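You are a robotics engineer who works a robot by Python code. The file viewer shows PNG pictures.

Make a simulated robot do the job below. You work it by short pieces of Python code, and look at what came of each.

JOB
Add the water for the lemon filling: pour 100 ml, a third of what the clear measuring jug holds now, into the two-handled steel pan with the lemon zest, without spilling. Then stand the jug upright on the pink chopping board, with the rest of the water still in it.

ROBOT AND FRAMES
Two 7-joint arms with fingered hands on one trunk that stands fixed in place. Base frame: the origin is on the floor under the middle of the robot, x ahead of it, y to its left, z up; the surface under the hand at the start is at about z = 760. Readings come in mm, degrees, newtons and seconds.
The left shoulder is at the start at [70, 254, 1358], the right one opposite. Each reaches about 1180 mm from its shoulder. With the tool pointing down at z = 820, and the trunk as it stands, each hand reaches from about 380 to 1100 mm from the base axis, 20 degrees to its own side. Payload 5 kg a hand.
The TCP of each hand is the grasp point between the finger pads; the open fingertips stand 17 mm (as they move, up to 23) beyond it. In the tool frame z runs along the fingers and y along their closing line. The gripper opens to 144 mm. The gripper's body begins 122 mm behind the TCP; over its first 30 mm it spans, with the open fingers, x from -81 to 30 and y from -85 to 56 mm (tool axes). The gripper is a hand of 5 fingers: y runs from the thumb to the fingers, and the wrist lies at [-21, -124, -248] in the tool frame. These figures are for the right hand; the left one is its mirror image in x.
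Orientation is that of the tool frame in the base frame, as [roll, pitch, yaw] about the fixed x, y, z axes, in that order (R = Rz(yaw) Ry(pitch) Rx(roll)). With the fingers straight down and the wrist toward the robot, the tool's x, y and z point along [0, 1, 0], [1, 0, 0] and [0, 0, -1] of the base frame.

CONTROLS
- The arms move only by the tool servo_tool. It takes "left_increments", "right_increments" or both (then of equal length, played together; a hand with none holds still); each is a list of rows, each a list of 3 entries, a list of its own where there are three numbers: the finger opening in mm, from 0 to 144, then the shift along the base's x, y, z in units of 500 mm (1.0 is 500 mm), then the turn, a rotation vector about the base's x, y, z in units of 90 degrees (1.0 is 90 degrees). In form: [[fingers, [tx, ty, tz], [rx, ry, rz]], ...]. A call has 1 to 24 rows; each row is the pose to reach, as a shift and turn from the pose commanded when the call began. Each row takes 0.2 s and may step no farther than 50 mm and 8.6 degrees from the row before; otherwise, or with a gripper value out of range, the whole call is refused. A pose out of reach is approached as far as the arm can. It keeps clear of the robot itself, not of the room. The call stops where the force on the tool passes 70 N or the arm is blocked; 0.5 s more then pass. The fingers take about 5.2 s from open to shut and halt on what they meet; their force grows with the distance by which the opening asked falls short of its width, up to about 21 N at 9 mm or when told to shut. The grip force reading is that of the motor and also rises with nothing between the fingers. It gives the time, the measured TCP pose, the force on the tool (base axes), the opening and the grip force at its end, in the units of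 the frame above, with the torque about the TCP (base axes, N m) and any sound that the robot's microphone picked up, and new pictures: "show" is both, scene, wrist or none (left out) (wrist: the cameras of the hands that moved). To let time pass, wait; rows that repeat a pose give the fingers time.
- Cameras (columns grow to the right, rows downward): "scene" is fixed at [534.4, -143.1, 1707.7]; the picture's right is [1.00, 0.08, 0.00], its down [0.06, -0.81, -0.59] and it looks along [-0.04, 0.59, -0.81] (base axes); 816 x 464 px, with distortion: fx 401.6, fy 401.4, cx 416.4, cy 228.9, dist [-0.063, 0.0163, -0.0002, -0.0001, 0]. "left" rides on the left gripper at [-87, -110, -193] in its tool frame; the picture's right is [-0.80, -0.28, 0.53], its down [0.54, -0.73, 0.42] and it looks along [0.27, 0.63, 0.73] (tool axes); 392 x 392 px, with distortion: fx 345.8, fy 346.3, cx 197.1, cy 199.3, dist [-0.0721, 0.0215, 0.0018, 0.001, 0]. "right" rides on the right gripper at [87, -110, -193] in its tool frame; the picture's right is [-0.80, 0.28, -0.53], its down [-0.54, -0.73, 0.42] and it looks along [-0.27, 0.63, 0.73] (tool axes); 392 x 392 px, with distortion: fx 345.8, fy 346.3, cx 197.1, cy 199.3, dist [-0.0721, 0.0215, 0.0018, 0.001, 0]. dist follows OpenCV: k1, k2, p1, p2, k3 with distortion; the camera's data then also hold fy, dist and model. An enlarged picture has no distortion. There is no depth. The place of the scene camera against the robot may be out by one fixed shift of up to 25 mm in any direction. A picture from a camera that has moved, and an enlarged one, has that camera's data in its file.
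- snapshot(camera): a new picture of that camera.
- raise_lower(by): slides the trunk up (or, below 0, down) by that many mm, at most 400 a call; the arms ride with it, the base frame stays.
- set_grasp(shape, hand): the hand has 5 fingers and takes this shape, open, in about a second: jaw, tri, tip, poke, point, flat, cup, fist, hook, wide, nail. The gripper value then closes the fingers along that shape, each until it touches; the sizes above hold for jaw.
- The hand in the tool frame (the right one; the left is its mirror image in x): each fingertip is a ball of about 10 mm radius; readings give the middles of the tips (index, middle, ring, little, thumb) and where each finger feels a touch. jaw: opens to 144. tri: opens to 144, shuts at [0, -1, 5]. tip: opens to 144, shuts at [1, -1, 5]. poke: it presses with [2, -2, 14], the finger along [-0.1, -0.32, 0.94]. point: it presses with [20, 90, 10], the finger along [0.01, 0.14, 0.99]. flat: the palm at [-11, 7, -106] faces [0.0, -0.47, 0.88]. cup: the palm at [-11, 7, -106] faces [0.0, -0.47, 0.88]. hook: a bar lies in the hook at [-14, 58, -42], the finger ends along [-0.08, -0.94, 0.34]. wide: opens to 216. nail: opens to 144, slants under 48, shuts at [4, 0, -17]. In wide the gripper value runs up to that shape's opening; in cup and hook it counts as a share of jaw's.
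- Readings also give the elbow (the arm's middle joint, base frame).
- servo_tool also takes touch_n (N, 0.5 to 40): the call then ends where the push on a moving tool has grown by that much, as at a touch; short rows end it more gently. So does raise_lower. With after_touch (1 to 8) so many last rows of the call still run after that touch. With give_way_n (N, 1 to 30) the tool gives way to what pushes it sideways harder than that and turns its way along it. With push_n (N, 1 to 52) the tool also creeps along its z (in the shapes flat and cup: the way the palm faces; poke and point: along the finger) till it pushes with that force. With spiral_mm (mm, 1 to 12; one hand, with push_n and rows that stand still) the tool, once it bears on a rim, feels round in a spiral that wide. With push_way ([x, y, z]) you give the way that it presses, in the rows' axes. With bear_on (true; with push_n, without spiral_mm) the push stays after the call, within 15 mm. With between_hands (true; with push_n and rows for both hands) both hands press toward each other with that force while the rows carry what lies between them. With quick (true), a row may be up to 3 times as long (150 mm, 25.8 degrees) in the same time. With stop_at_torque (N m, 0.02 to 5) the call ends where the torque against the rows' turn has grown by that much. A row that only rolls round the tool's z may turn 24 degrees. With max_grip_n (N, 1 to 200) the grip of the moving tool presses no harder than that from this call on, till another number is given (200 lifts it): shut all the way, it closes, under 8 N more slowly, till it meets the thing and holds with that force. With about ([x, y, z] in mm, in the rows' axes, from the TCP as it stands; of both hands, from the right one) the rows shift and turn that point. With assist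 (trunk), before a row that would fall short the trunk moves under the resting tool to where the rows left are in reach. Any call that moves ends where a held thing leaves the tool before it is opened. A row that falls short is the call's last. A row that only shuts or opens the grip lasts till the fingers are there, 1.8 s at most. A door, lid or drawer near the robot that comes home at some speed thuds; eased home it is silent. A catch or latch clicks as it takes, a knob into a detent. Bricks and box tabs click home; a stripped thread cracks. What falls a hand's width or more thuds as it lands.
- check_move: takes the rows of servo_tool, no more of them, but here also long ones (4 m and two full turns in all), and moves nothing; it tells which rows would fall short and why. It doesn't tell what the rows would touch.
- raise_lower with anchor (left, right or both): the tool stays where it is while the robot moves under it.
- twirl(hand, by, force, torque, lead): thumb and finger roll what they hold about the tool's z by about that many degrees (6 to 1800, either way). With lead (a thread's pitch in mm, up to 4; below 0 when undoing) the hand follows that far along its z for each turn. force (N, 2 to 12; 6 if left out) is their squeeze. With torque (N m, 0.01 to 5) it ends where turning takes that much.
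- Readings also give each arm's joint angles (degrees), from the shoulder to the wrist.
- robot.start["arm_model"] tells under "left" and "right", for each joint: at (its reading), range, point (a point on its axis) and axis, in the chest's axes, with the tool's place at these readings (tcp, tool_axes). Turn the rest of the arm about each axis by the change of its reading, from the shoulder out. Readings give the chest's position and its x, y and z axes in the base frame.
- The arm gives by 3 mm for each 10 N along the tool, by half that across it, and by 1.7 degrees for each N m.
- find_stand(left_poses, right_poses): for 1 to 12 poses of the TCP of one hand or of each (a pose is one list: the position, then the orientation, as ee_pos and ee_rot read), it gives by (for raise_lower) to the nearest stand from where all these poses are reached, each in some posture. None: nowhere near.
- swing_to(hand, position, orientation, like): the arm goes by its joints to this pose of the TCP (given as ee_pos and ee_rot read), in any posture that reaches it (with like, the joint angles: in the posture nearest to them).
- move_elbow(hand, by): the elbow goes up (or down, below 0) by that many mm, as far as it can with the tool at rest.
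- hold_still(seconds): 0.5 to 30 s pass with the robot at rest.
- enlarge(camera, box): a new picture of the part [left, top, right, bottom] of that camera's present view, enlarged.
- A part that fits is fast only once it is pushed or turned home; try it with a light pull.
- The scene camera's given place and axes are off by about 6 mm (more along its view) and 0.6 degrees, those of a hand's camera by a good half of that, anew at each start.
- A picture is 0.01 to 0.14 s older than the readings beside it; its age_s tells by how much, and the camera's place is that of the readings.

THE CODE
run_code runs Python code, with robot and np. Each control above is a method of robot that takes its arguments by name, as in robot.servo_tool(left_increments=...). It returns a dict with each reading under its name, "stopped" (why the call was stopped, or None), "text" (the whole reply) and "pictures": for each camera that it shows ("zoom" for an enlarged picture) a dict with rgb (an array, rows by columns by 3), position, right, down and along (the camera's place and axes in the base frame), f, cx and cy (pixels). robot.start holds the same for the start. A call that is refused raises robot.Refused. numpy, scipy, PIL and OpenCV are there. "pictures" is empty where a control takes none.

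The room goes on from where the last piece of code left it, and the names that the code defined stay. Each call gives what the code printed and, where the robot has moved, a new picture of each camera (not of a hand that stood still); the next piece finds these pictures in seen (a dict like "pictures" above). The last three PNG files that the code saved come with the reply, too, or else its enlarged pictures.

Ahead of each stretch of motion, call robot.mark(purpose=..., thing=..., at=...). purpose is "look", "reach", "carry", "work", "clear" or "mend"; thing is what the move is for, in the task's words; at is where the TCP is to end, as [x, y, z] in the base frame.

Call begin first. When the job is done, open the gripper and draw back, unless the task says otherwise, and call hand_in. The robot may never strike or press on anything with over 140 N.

Request:
begin()

```text
The code runs in /workdir/runs/start0.
time: 0.0
left_ee_pos: [499.5, 680.6, 1114.8]
left_ee_rot: [-179.9, 0.0, 90.0]
left_force: [0.1, 0.8, 0.3]
left_torque: [-0.01, -0.02, -0.01]
left_finger_gap: 143.5
left_grasp_force: 0.1
left_shape: jaw
left_fingertips: [[-8.7, 80.9, 4.6], [16.0, 81.8, 5.6], [38.9, 83.1, 0.0], [61.0, 80.1, -25.7], [-0.6, -83.5, 3.4]]
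left_joint angles: [-20.3, 56.4, 50.7, 116.4, 69.4, -87.9, -0.8]
left_elbow: [9.5, 657.2, 1129.1]
right_ee_pos: [832.1, 32.2, 1156.0]
right_ee_rot: [-179.9, 0.1, 90.0]
right_force: [0.5, 0.7, 0.3]
right_torque: [0.0, -0.04, 0.06]
right_finger_gap: 143.8
right_grasp_force: 0.0
right_shape: jaw
right_fingertips: [[8.8, 81.4, 5.4], [-15.8, 82.0, 6.2], [-38.7, 82.7, -0.2], [-61.3, 80.2, -25.3], [0.5, -82.3, 3.1]]
right_joint angles: [56.9, -0.1, -33.9, 90.1, 11.3, -106.4, 35.6]
right_elbow: [479.3, -235.0, 1125.6]
trunk travel left (down, up): [-455.0, 485.0]
chest position: [7.3, 5.1, 1357.4]
chest axes: [[1.0, -0.0004, -0.0046], [0.0004, 1.0, -0.0031], [0.0046, 0.0031, 1.0]]
at 0 s; pictures: scene, right, left
```

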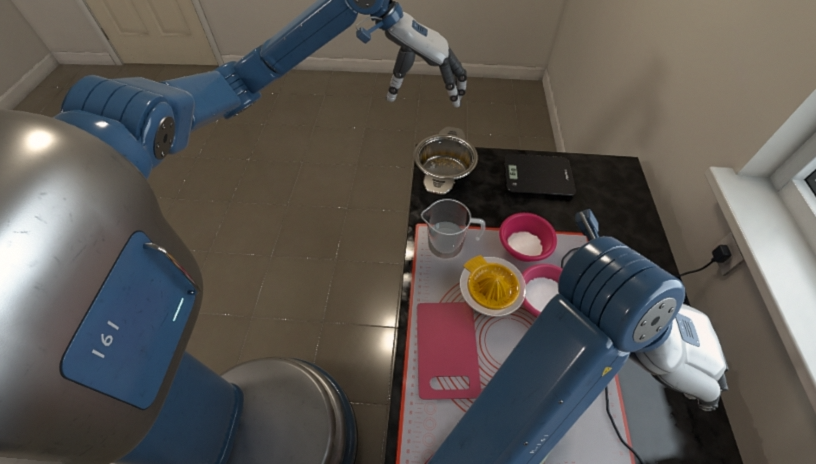

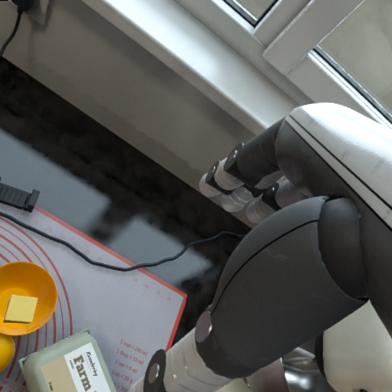

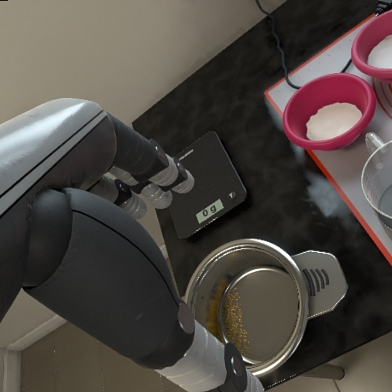

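```python
from PIL import Image
import cv2, json
print(robot.start.keys())
for k,v in robot.start['pictures'].items():
    print(k,{a:(b if a!='rgb' else b.shape) for a,b in v.items()})
print(robot.start['arm_model'])
r=robot.enlarge(camera='scene',box=[400,180,500,280]); zj=r['pictures']['zoom']
print({a:(b if a!='rgb' else b.shape) for a,b in zj.items()})
r=robot.enlarge(camera='scene',box=[396,110,496,210]); zp=r['pictures']['zoom']
r=robot.enlarge(camera='scene',box=[370,110,680,420]); za=r['pictures']['zoom']
print(r['text'])
```

```text
dict_keys(['stopped', 'text', 'time', 'left_ee_pos', 'left_ee_rot', 'left_force', 'left_torque', 'left_finger_gap', 'left_grasp_force', 'left_shape', 'left_fingertips', 'left_joint angles', 'left_elbow', 'right_ee_pos', 'right_ee_rot', 'right_force', 'right_torque', 'right_finger_gap', 'right_grasp_force', 'right_shape', 'right_fingertips', 'right_joint angles', 'right_elbow', 'trunk travel left (down, up)', 'chest position', 'chest axes', 'pictures', 'arm_model'])
scene {'position': array([ 534.4, -143.1, 1707.7]), 'right': array([0.9971, 0.0759, 0.    ]), 'down': array([ 0.0614, -0.807 , -0.5874]), 'along': array([-0.0446,  0.5857, -0.8093]), 'f': 401.6, 'cx': 416.4, 'cy': 228.9, 'fy': 401.4, 'dist': array([-0.063 ,  0.0163, -0.0002, -0.0001,  0.    ]), 'model': 'radial', 'age_s': 0.086, 'rgb': (464, 816, 3)}
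right {'position': array([ 723.3,  119.7, 1347.9]), 'right': array([ 0.2843, -0.7955,  0.5351]), 'down': array([-0.7264, -0.5431, -0.4213]), 'along': array([ 0.6257, -0.269 , -0.7322]), 'f': 345.8, 'cx': 197.1, 'cy': 199.3, 'fy': 346.3, 'dist': array([-0.0721,  0.0215,  0.0018,  0.001 ,  0.    ]), 'model': 'radial', 'age_s': 0.034, 'rgb': (392, 392, 3)}
left {'position': array([ 389.3,  591.2, 1307.3]), 'right': array([-0.2857, -0.7971, -0.5319]), 'down': array([-0.7257,  0.5425, -0.4231]), 'along': array([ 0.6258,  0.2651, -0.7335]), 'f': 345.8, 'cx': 197.1, 'cy': 199.3, 'fy': 346.3, 'dist': array([-0.0721,  0.0215,  0.0018,  0.001 ,  0.    ]), 'model': 'radial', 'age_s': 0.049, 'rgb': (392, 392, 3)}
{'left': {'at': [-20.31, 56.42, 50.7, 116.44, 69.42, -87.95, -0.79], 'range': [[-66.0, 170.0], [-23.0, 147.0], [-147.0, 147.0], [2.0, 144.0], [-164.0, 164.0], [-115.0, 115.0], [-172.0, 172.0]], 'point': [[63.8, 167.5, 1.3], [63.8, 249.5, 1.5], [37.1, 366.7, -71.1], [3.7, 655.2, -226.7], [123.2, 689.6, -156.8], [362.6, 692.7, 13.4], [396.1, 692.9, -30.3]], 'axis': [[0.0, -1.0, -0.0031], [0.9394, 0.0011, -0.3427], [0.1895, -0.8348, 0.517], [0.5462, -0.3479, -0.762], [-0.815, -0.0105, -0.5794], [0.0108, -0.9999, 0.003], [-0.6082, -0.0042, 0.7938]], 'slides': [False, False, False, False, False, False, False], 'tcp': [488.9, 672.7, -233.9], 'tool_axes': [[0.0002, 1.0, 0.0054], [1.0, -0.0002, 0.008], [0.008, 0.0054, -1.0]]}, 'right': {'at': [56.86, -0.08, -33.85, 90.13, 11.27, -106.35, 35.59], 'range': [[-66.0, 170.0], [-23.0, 147.0], [-147.0, 147.0], [2.0, 144.0], [-164.0, 164.0], [-115.0, 115.0], [-172.0, 172.0]], 'point': [[63.8, -175.9, 0.2], [63.8, -257.9, -0.1], [181.7, -257.5, -76.3], [472.7, -237.0, -229.5], [564.2, -160.1, -151.6], [695.9, 2.9, 54.3], [729.3, 3.1, 10.6]],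 'axis': [[0.0, -1.0, -0.0031], [-0.5428, 0.0026, -0.8399], [0.8399, 0.003, -0.5428], [0.3033, -0.8319, 0.4647], [0.4483, 0.5549, 0.7008], [0.4618, -0.815, 0.35], [0.6082, 0.0038, -0.7937]], 'slides': [False, False, False, False, False, False, False], 'tcp': [822.2, 25.4, -192.8], 'tool_axes': [[0.0002, 1.0, 0.0049], [1.0, -0.0002, 0.0081], [0.0081, 0.0049, -1.0]]}}
{'position': array([ 534.4, -143.1, 1707.7]), 'right': array([0.9971, 0.0759, 0.    ]), 'down': array([ 0.0614, -0.807 , -0.5874]), 'along': array([-0.0446,  0.5857, -0.8093]), 'f': 1836.4, 'cx': 253.6, 'cy': 224.2, 'age_s': 0.086, 'rgb': (459, 816, 3)}
1.43 times; it has an f, cx and cy of its own
at 0 s; pictures: 002_zoom.png, 003_zoom.png, 004_zoom.png
```

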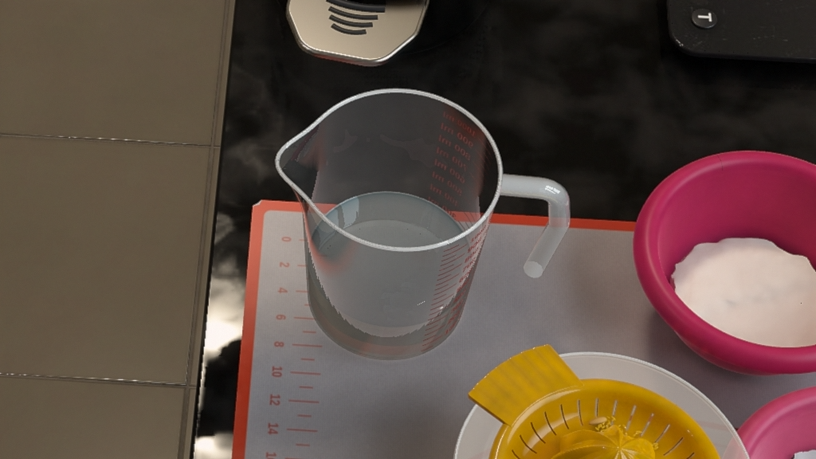

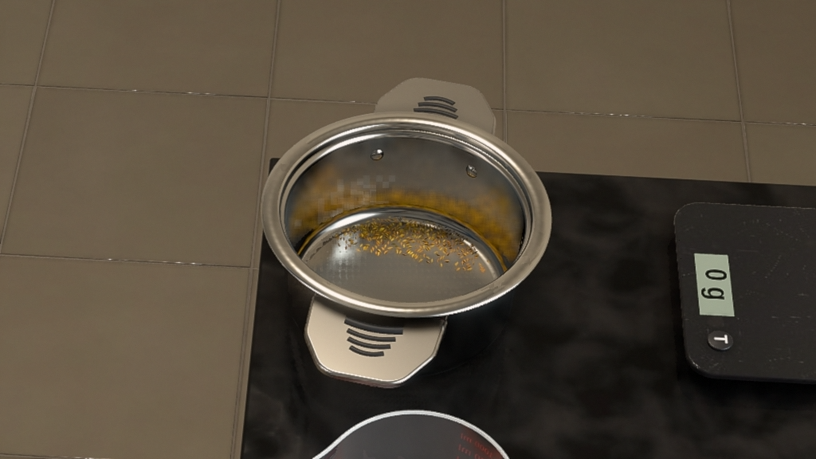

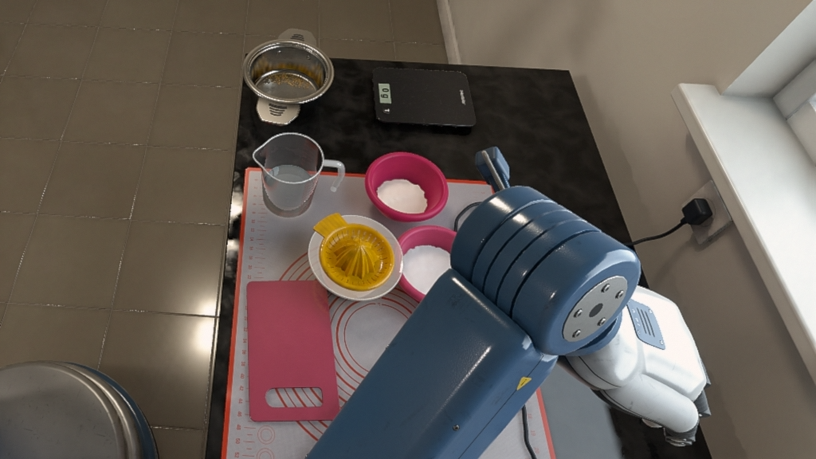

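```python
from scipy.spatial.transform import Rotation as Rot
from scipy.optimize import least_squares
def ray(c,u,v):
    if 'dist' in c and c.get('dist') is not None:
        K=np.array([[c['f'],0,c['cx']],[0,c['fy'],c['cy']],[0,0,1]])
        p=cv2.undistortPoints(np.array([[[u,v]]],float),K,np.array(c['dist']))[0,0]
    else: p=[(u-c['cx'])/c['f'],(v-c['cy'])/c['f']]
    d=p[0]*c['right']+p[1]*c['down']+c['along']
    return d/np.linalg.norm(d)
def atz(c,u,v,z):
    d=ray(c,u,v); return c['position']+d*(z-c['position'][2])/d[2]
def proj(c,P):
    P=np.atleast_2d(P)-c['position']
    x=P@c['right']/(P@c['along']); y=P@c['down']/(P@c['along'])
    if c.get('dist') is not None:
        k1,k2,p1,p2,k3=c['dist']; r2=x*x+y*y; s=1+k1*r2+k2*r2*r2
        x,y=x*s+2*p1*x*y+p2*(r2+2*x*x), y*s+p1*(r2+2*y*y)+2*p2*x*y
    return np.c_[c['cx']+c['f']*x,c['cy']+c.get('fy',c['f'])*y]
def tri(obs):
    A=np.zeros((3,3));b=np.zeros(3)
    for c,u,v in obs:
        d=ray(c,u,v);M=np.eye(3)-np.outer(d,d);A+=M;b+=M@c['position']
    P=np.linalg.solve(A,b)
    return P,[np.linalg.norm(np.cross(P-c['position'],ray(c,u,v))) for c,u,v in obs]
np.set_printoptions(precision=2,suppress=True,linewidth=160)
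S0=robot.start['pictures']
zl1=robot.enlarge(camera='left',box=[170,210,360,392])['pictures']['zoom']
zl2=robot.enlarge(camera='left',box=[250,110,392,252])['pictures']['zoom']
zj2=robot.enlarge(camera='scene',box=[415,192,495,262])['pictures']['zoom']
for z in (zl1,zl2,zj2): print(z['f'],z['cx'],z['cy'],z['rgb'].shape)
for n,(u,v) in dict(jugbase=(446,243),board1=(418,303),b2=(472,303),b3=(480,398),b4=(419,399),matcorner=(416,224),cnt=(415,148),cnt2=(638,157),cnt3=(387,463)).items():
    print(n,atz(S0['scene'],u,v,760))
```

```text
692.7 55.5 -13.3 (392, 392, 3)
922.7 -141.4 246.8 (392, 392, 3)
2623.4 155.0 241.7 (459, 816, 3)
jugbase [569.89 499.71 760.  ]
board1 [504.2  307.73 760.  ]
b2 [643.09 318.04 760.  ]
b3 [660.95  83.59 760.  ]
b4 [523.92  71.54 760.  ]
matcorner [479.65 560.44 760.  ]
cnt [451.4  883.99 760.  ]
cnt2 [1217.14  904.43  760.  ]
cnt3 [466.92 -61.9  760.  ]
at 0 s; pictures: 005_zoom.png, 006_zoom.png, 007_zoom.png
```

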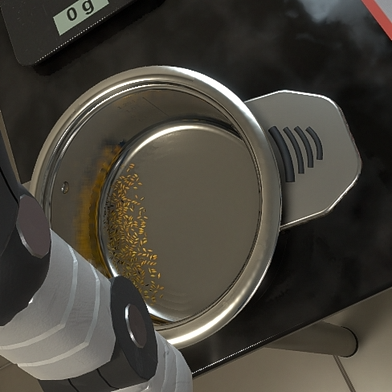

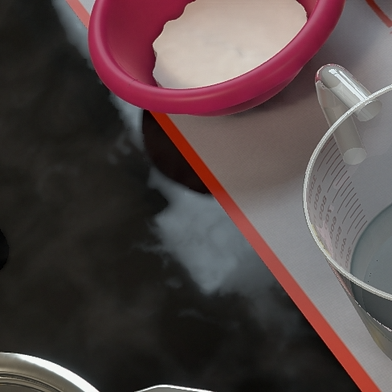

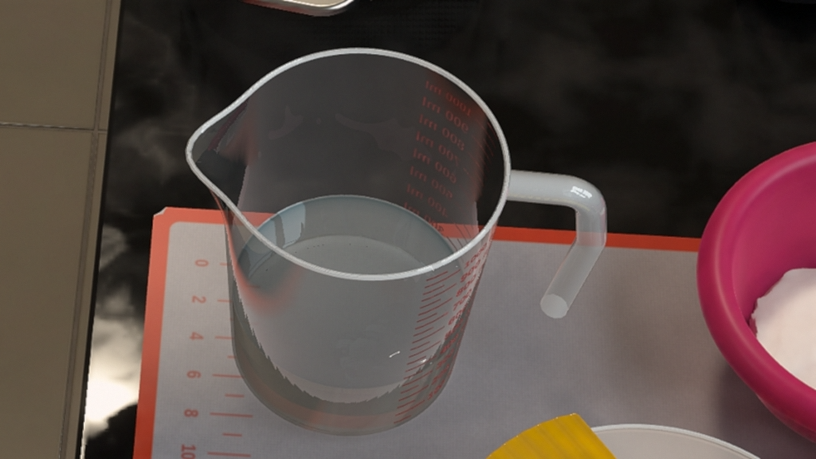

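```python
def show(c,name,scale=2,pts=None,curves=None,crop=None,grid=True,gain=1.0):
    im=c['rgb']
    if gain!=1.0: im=(255*(im/255.)**(1/gain)).astype(np.uint8)
    x0,y0=0,0
    if crop: x0,y0,x1,y1=crop; im=im[y0:y1,x0:x1]
    im=cv2.resize(im,None,fx=scale,fy=scale,interpolation=cv2.INTER_CUBIC)
    T=lambda p:(int(round((p[0]-x0+.5)*scale-.5)),int(round((p[1]-y0+.5)*scale-.5)))
    if grid:
        st=50 if scale<=3 else 20
        for u in range((x0//st+1)*st,x0+im.shape[1]//scale,st):
            cv2.line(im,T((u,y0)),(T((u,y0))[0],10),(255,255,0),1); cv2.putText(im,str(u),(T((u,y0))[0]+2,20),0,.4,(255,255,0),1)
        for v in range((y0//st+1)*st,y0+im.shape[0]//scale,st):
            cv2.line(im,T((x0,v)),(10,T((x0,v))[1]),(255,255,0),1); cv2.putText(im,str(v),(12,T((x0,v))[1]+4),0,.4,(255,255,0),1)
    if curves:
        for cu in curves:
            for p in proj(c,cu): 
                if np.all(np.abs(p)<5000): cv2.circle(im,T(p),1,(0,255,0),-1)
    if pts is not None:
        for p in pts: cv2.circle(im,T(p),3,(255,0,0),1)
    Image.fromarray(im).save(name)
zs_scale=robot.enlarge(camera='scene',box=[490,145,600,245])['pictures']['zoom']
zl_scale=robot.enlarge(camera='left',box=[160,80,320,240])['pictures']['zoom']
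show(zs_scale,'a.png',2); show(zl_scale,'b.png',3); show(zj2,'c.png',2)
```

```text
at 0 s; pictures: a.png, b.png, c.png
```

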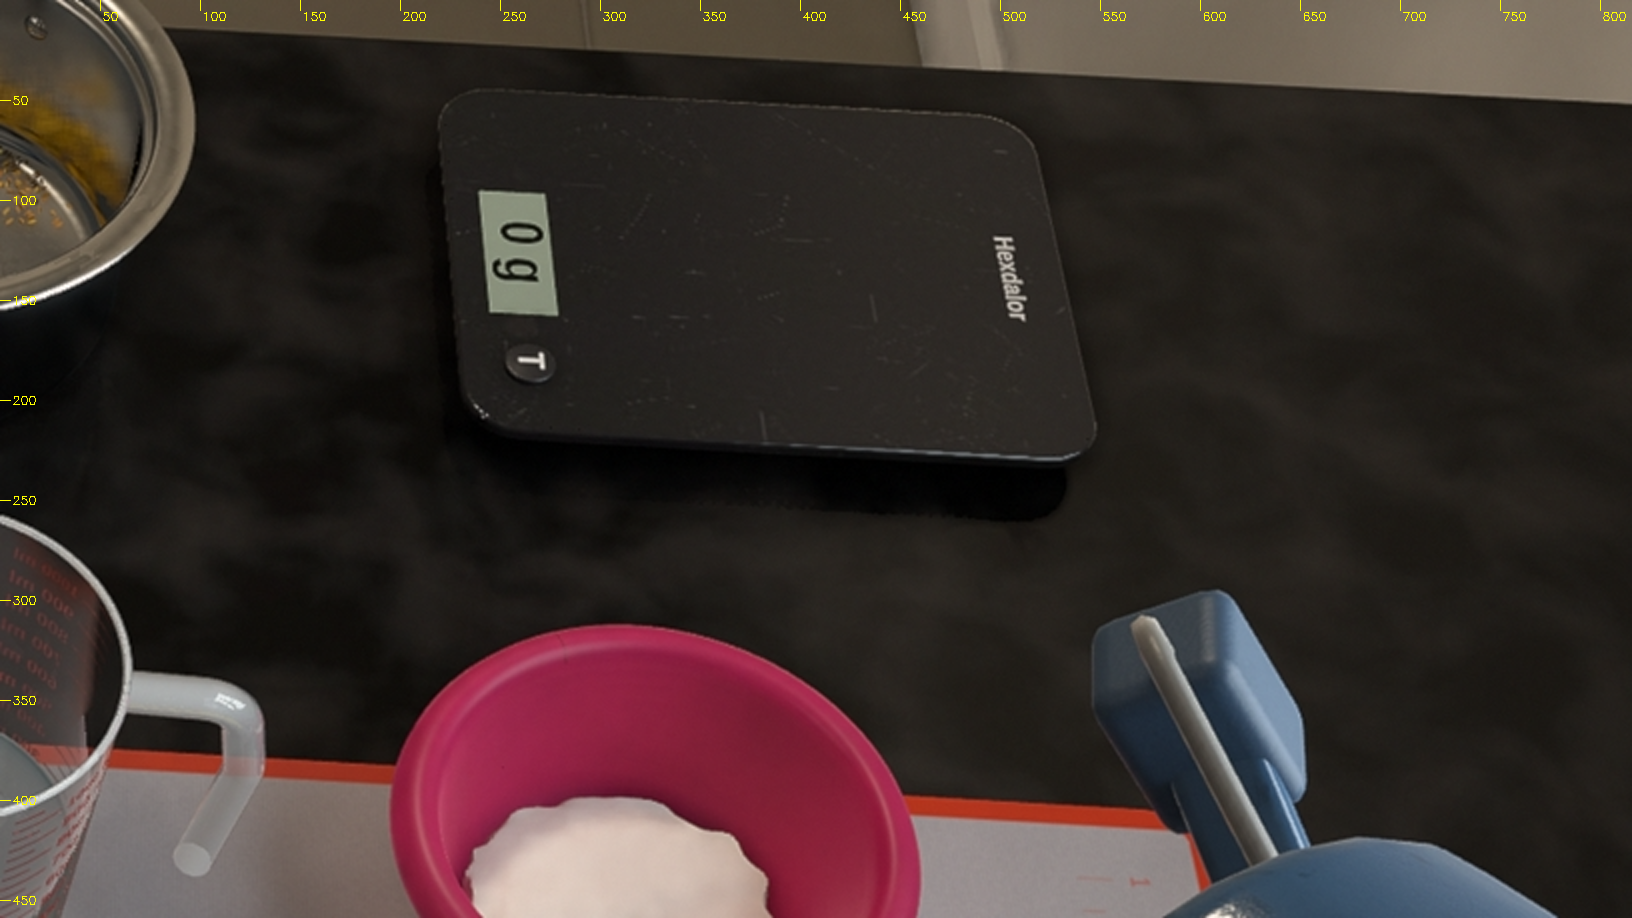

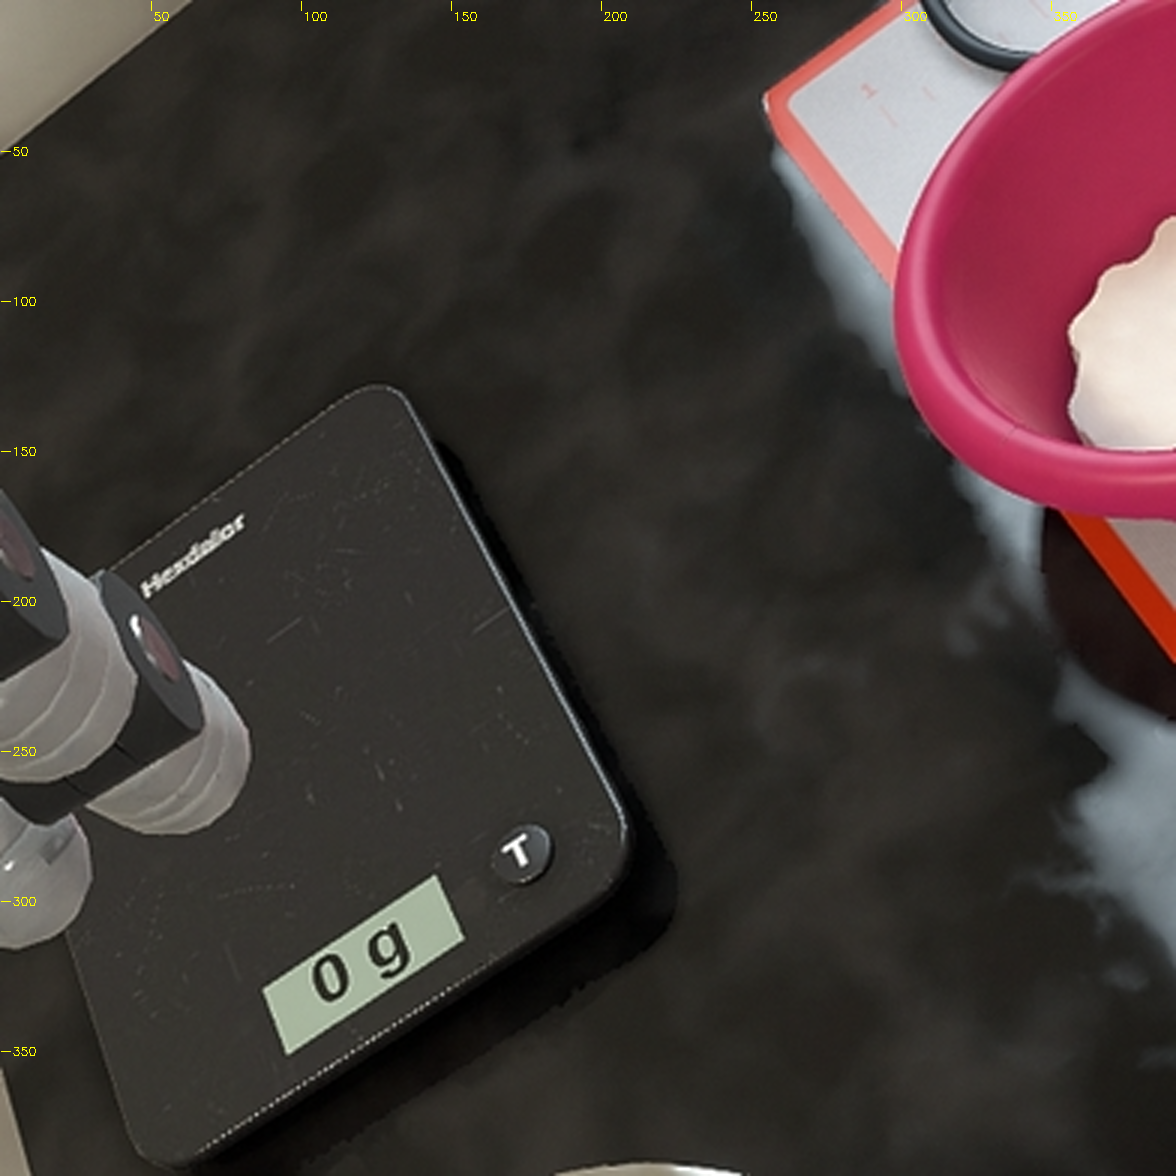

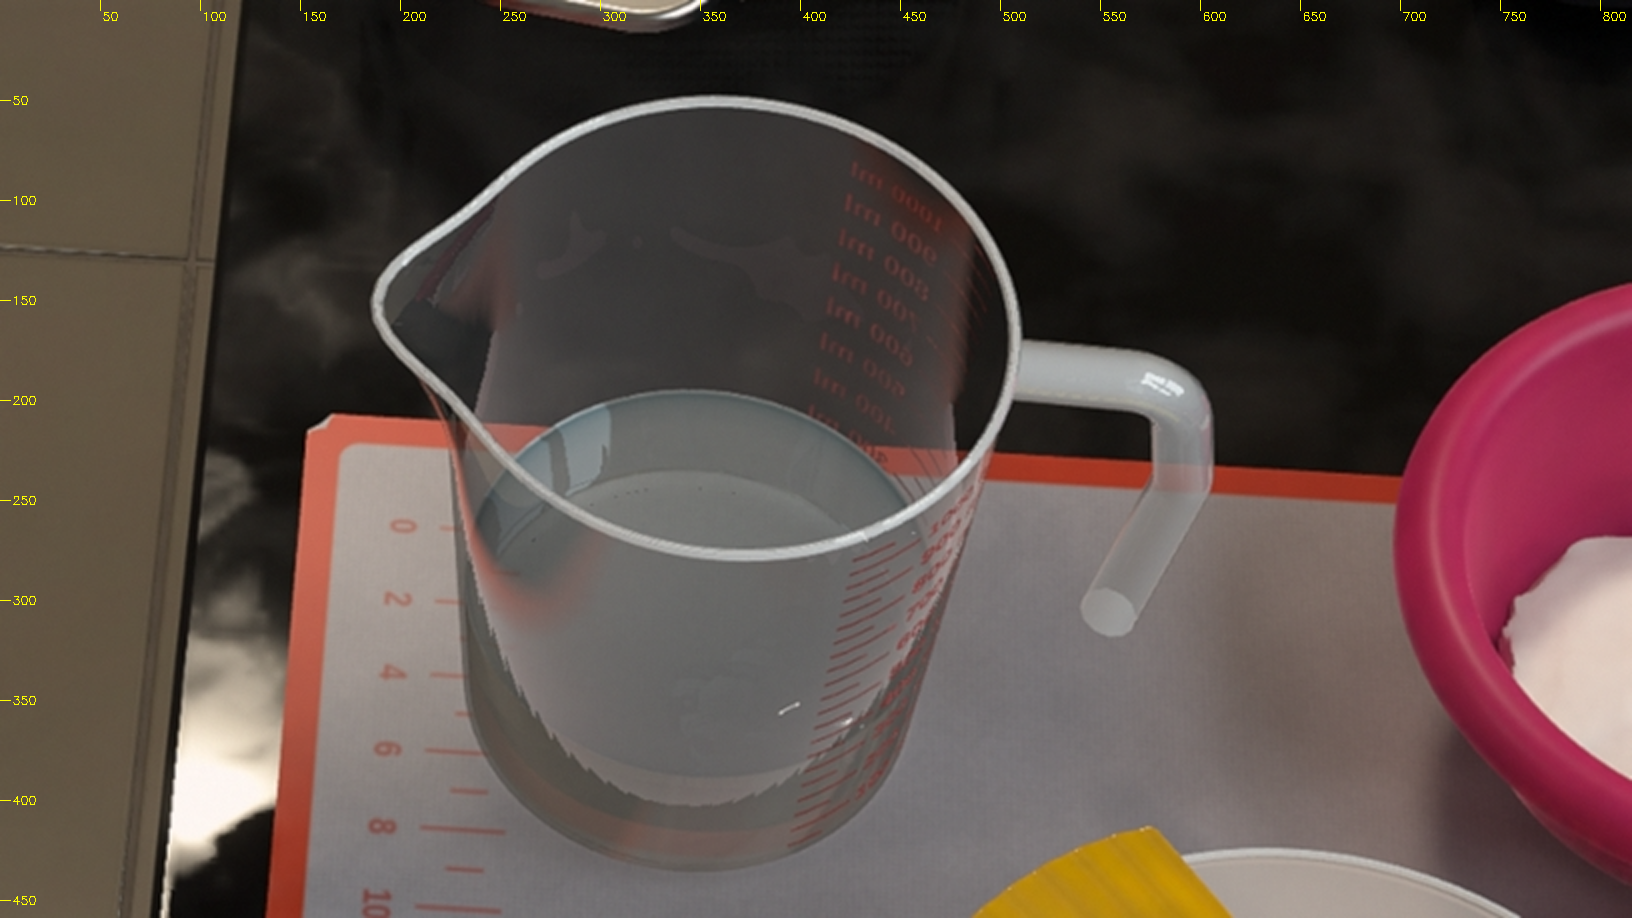

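```python
def px(p,s): return ((p[0]+.5)/s-.5,(p[1]+.5)/s-.5)
pairs=[((480,190),(286,1054)),((545,193),(263,990)),((558,316),(436,875)),((490,312),(465,938)),((1140,882),(869,91)),((1003,238),(146,590)),((1018,321),(243,519))]
OBS=[[(zs_scale,*px(a,2)),(zl_scale,*px(b,3))] for a,b in pairs]
OBS.append([(zj2,*px((1108,613),2)),(zl2,355,156)])
for o in OBS: print(tri(o))
def Rof(rot): return Rot.from_euler('xyz',rot,degrees=True).as_matrix()
st=robot.start
RL=Rof(st['left_ee_rot']);PL=np.array(st['left_ee_pos'])
tips=PL+np.array(st['left_fingertips'])@RL.T
print(tips)
zh=robot.enlarge(camera='scene',box=[340,0,500,115])['pictures']['zoom']
show(zh,'a.png',2,pts=proj(zh,tips))
show(zp,'b.png',2); show(zl1,'c.png',3)
```

```text
(array([759.38, 783.16, 807.36]), [np.float64(4.07661739561709), np.float64(4.076617395617283)])
(array([781.49, 783.01, 807.49]), [np.float64(3.784250576355478), np.float64(3.7842505763554977)])
(array([782.78, 727.21, 805.22]), [np.float64(4.110262613630441), np.float64(4.110262613630408)])
(array([759.96, 726.87, 805.75]), [np.float64(4.242868355412185), np.float64(4.242868355411836)])
(array([949.41, 520.73, 785.21]), [np.float64(3.676771412352684), np.float64(3.6767714123525224)])
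(array([936.48, 773.39, 806.85]), [np.float64(3.178414730758983), np.float64(3.178414730758657)])
(array([937.03, 736.32, 805.64]), [np.float64(3.7856506807404777), np.float64(3.7856506807402224)])
(array([655.21, 481.76, 820.36]), [np.float64(4.460635930319633), np.float64(4.460635930319541)])
[[ 580.39  671.9  1110.06]
 [ 581.29  696.6  1109.06]
 [ 582.6   719.5  1114.65]
 [ 579.64  741.6  1140.36]
 [ 415.99  680.   1111.55]]
at 0 s; pictures: a.png, b.png, c.png
```

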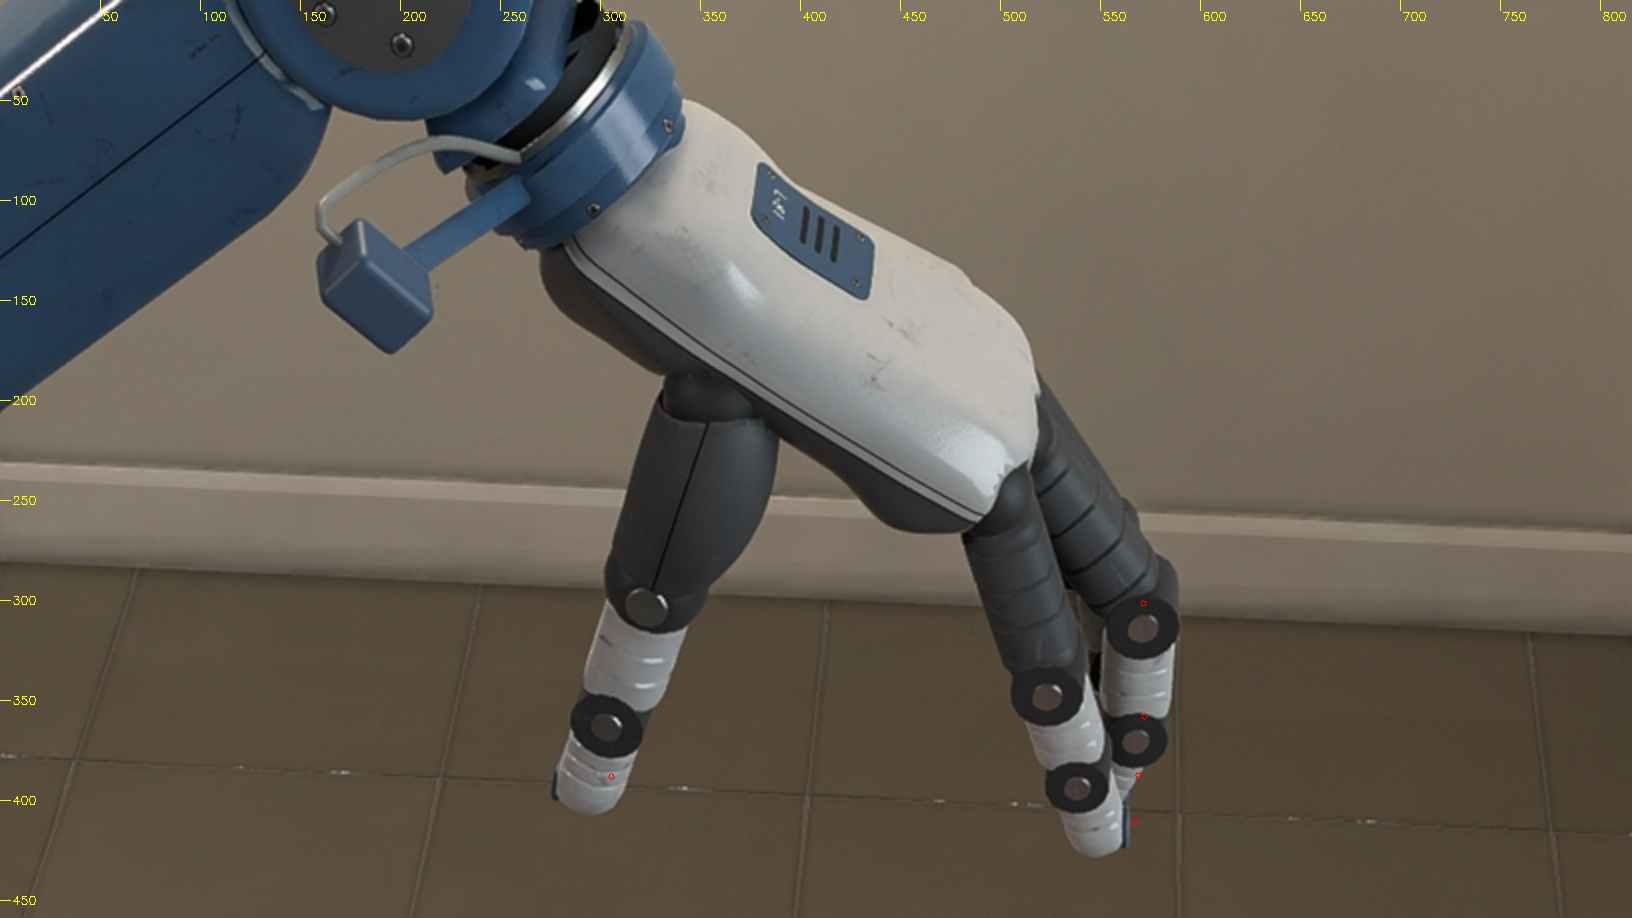

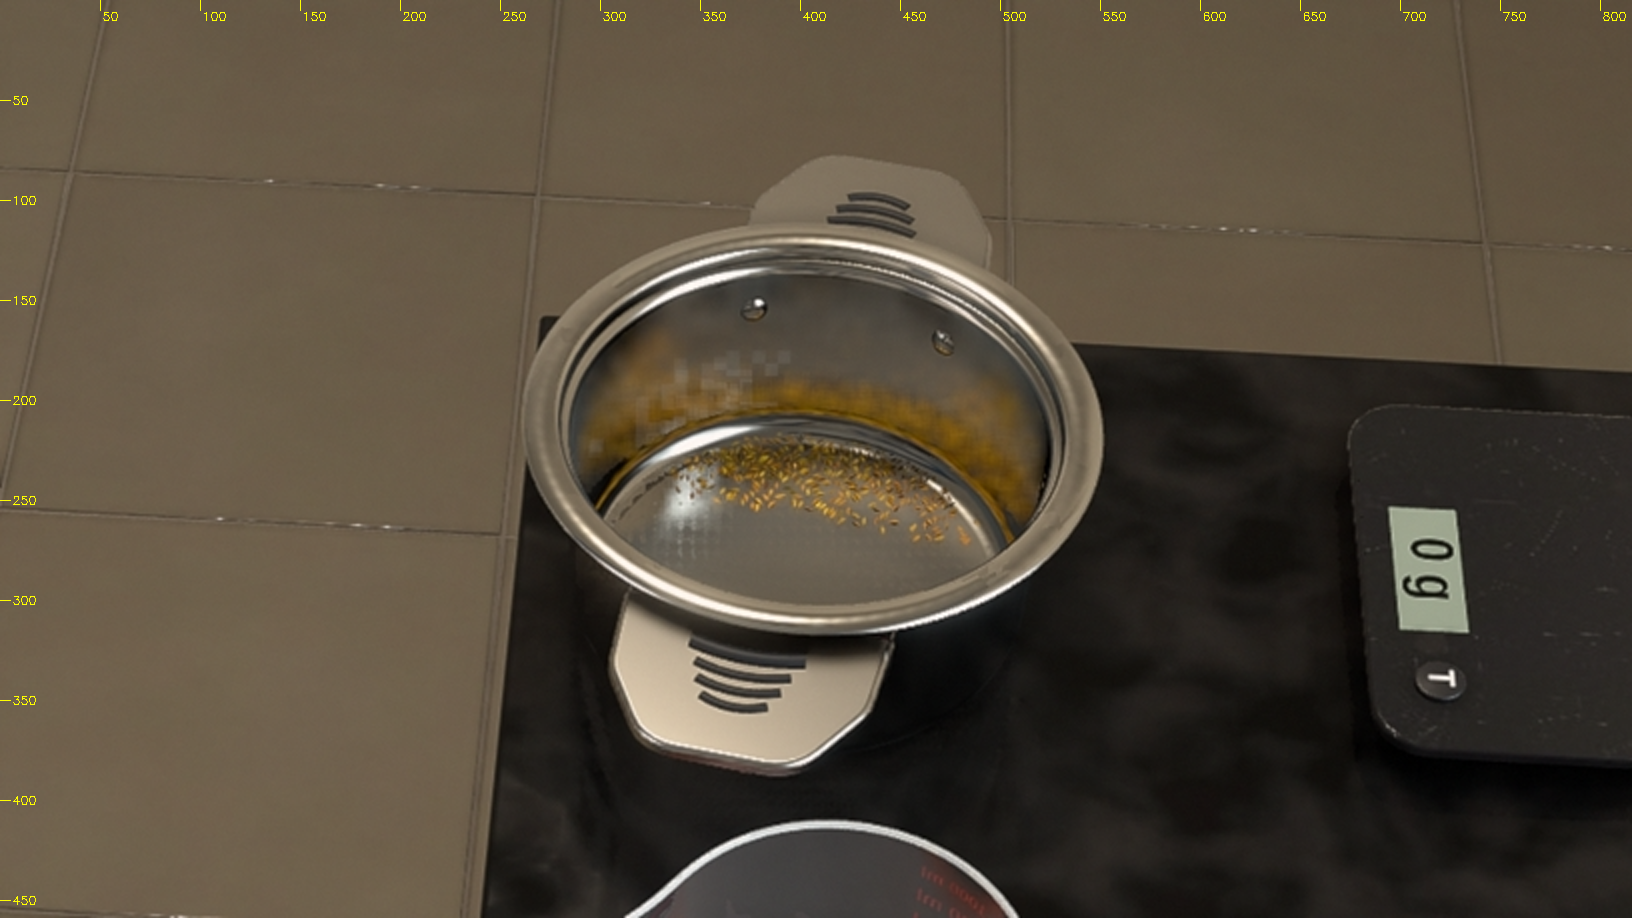

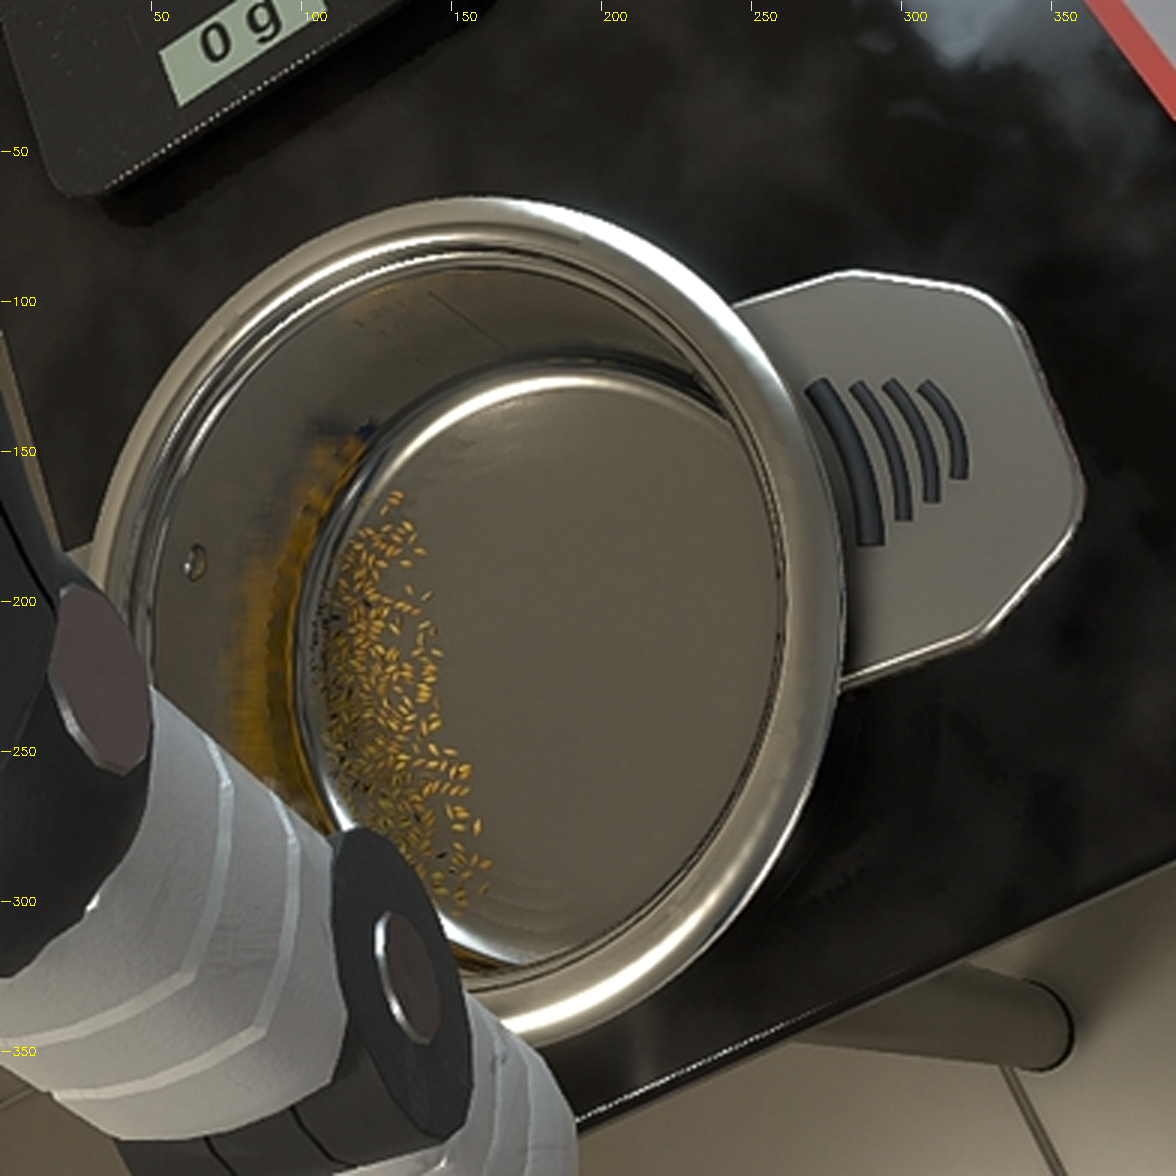

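```python
for a,b in [((943,342),(193,562)),((699,695),(959,478)),((767,707),(925,384)),((690,644),(872,545)),((805,663),(817,384))]:
    OBS.append([(zp,*px(a,2)),(zl1,*px(b,3))])
def adj(c,p):
    R=Rot.from_rotvec(np.radians(p[3:6])).as_matrix(); d=dict(c)
    d['position']=c['position']+p[:3]
    for k in('right','down','along'): d[k]=R@c[k]
    return d
def res(p,verbose=False):
    ps,pl=p[:6],p[6:12]; out=[]
    for i,o in enumerate(OBS):
        a=(adj(o[0][0],ps),)+o[0][1:]; b=(adj(o[1][0],pl),)+o[1][1:]
        P,e=tri([a,b]); n=np.cross(ray(*a),ray(*b)); n/=np.linalg.norm(n)
        out.append((a[0]['position']-b[0]['position'])@n/0.5)
        if i==4: out.append((P[2]-761)/3)
        if verbose: print(P,e[0])
    q=proj(adj(zh,ps),tips[[4,0]])-np.array([px((590,782),2),px((1095,826),2)])
    out+=list(q.mean(0)/3)
    out+=list(ps[:3]/14)+list(ps[3:]/0.4)+list(pl[:3]/2.5)+list(pl[3:]/0.25)
    return np.array(out)
s=least_squares(res,np.zeros(12)); print(s.x,s.fun); res(s.x,True)
PS,PLc=s.x[:6],s.x[6:]
def circ(c,r,z=None,n=120):
    t=np.linspace(0,2*np.pi,n,endpoint=False); return np.c_[c[0]+r*np.cos(t),c[1]+r*np.sin(t),np.full(n,c[2] if z is None else z)]
def fitcirc(obs,x0,z=None):
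    def f(p):
        zz=p[3] if z is None else z
        return [np.linalg.norm(atz(c,u,v,zz)[:2]-p[:2])-p[2] for c,u,v in obs]
    s=least_squares(f,x0 if z is None else x0[:3]); return s.x,np.std(s.fun)
A=lambda c:adj(c,PS); B=lambda c:adj(c,PLc)
pan=[(A(zp),*px(p,2)) for p in [(524,420),(800,225),(1103,435),(820,635),(626,590),(1000,585),(600,290),(1000,277)]]+[(B(zl1),*px(p,3)) for p in [(480,196),(735,304),(846,590),(760,870),(600,1025),(92,540),(220,318)]]
print('pan rim',fitcirc(pan,[560,750,90,860]))
rim=[(A(zj2),*px(p,2)) for p in [(715,101),(860,131),(960,208),(1016,335),(975,460),(880,528),(750,555),(620,533),(580,131)]]+[(B(zl2),*p) for p in [(306,190),(318,147),(350,110),(388,88),(315,235),(345,274),(388,297)]]
print('jug rim',fitcirc(rim,[560,490,55,900]))
base=[(A(zj2),*px(p,2)) for p in [(468,700),(490,765),(540,822),(610,859),(690,871),(780,855),(850,812),(895,750)]]
print('jug base',fitcirc(base,[560,490,55,900],z=761))
```

```text
[ 2.21 -8.64 11.63 -0.19 -0.16 -0.48 -1.69  1.49 -0.16  0.19  0.25  0.23] [-0.34 -1.   -0.21 -0.19 -0.09  0.74 -0.39  1.68 -0.53  0.33  0.56 -0.9   1.33 -0.18 -0.47 -0.64  0.16 -0.62  0.83 -0.47 -0.39 -1.2  -0.68  0.6  -0.06  0.75
  0.99  0.93]
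[777.61 800.63 781.46] 0.08619379456782823
[800.7  800.47 781.55] 0.2502770697478842
[800.87 741.06 781.05] 0.05229410212786511
[777.04 740.64 781.76] 0.048160182769934674
[971.12 525.29 763.22] 0.02370556028969557
[962.34 790.29 780.85] 0.09694404557440582
[962.1  751.02 780.5 ] 0.4203656018617447
[664.58 484.23 804.34] 0.1318546017769725
[613.74 824.19 827.67] 0.08219134159653686
[535.04 637.68 843.2 ] 0.14026869127204192
[556.64 633.82 843.21] 0.22529217095479356
[531.34 660.98 841.8 ] 0.33234113790076797
[568.46 654.46 842.43] 0.04405552325697424
pan rim (array([567.38, 756.87,  97.86, 850.82]), np.float64(1.4340068714426926))
jug rim (array([578.51, 483.93,  56.42, 897.97]), np.float64(0.3607307777516607))
jug base (array([577.66, 488.82,  47.8 ]), np.float64(0.25612208186385976))
at 0 s; pictures: none, as the robot has not moved
```

```python
for z in (888,892,896): print(z,fitcirc(rim[:9],[560,490,55,900],z=z))
def atplane(c,u,v,p0,n):
    d=ray(c,u,v); n=np.array(n,float); return c['position']+d*((np.array(p0)-c['position'])@n)/(d@n)
J=np.array([578,488.6,761.])
sp=atz(A(zj2),*px((377,305),2),892); print('spout',sp,sp-J,np.degrees(np.arctan2(*(sp-J)[[1,0]])))
for n,p in dict(sp1=(420,385),sp2=(447,440),sp3=(457,520),h0=(1020,370),h1=(1150,385),h2=(1183,420),h3=(1183,480),h4=(1108,613)).items():
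    print(n,atplane(A(zj2),*px(p,2),J,[0,1,0])-J)
# water surface
wat=[(A(zj2),*px(p,2)) for p in [(690,390),(600,404),(530,440),(790,411),(860,452),(905,500)]]
for z in (800,805,810): print('water',z,fitcirc(wat,[560,490,55,900],z=z))
zjuice=robot.enlarge(camera='scene',box=[420,235,560,325])['pictures']['zoom']
zlh=robot.enlarge(camera='left',box=[0,80,300,392])['pictures']['zoom']
zrh=robot.enlarge(camera='scene',box=[620,290,760,420])['pictures']['zoom']
show(zjuice,'a.png',2); show(zlh,'b.png',3,gain=1.5); show(zrh,'c.png',2)
```

```text
888 (array([579.1 , 491.66,  57.04]), np.float64(0.3592385347678317))
892 (array([578.89, 488.56,  56.77]), np.float64(0.3575100252358251))
896 (array([578.69, 485.46,  56.5 ]), np.float64(0.35578151570382377))
spout [508.63 487.89 892.  ] [-69.37  -0.71 131.  ] -179.4131443878588
sp1 [-60.31   0.   104.32]
sp2 [-54.38   0.    85.97]
sp3 [-51.6    0.    57.75]
h0 [ 59.58   0.   120.43]
h1 [ 85.83   0.   117.86]
h2 [ 93.92   0.   106.83]
h3 [96.72  0.   86.4 ]
h4 [87.57  0.   37.17]
water 800 (array([577.66, 489.4 ,  50.75]), np.float64(0.14099066997881837))
water 805 (array([577.44, 485.91,  50.47]), np.float64(0.1402238541874005))
water 810 (array([577.22, 482.42,  50.19]), np.float64(0.13945703839603735))
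at 0 s; pictures: a.png, b.png, c.png
```

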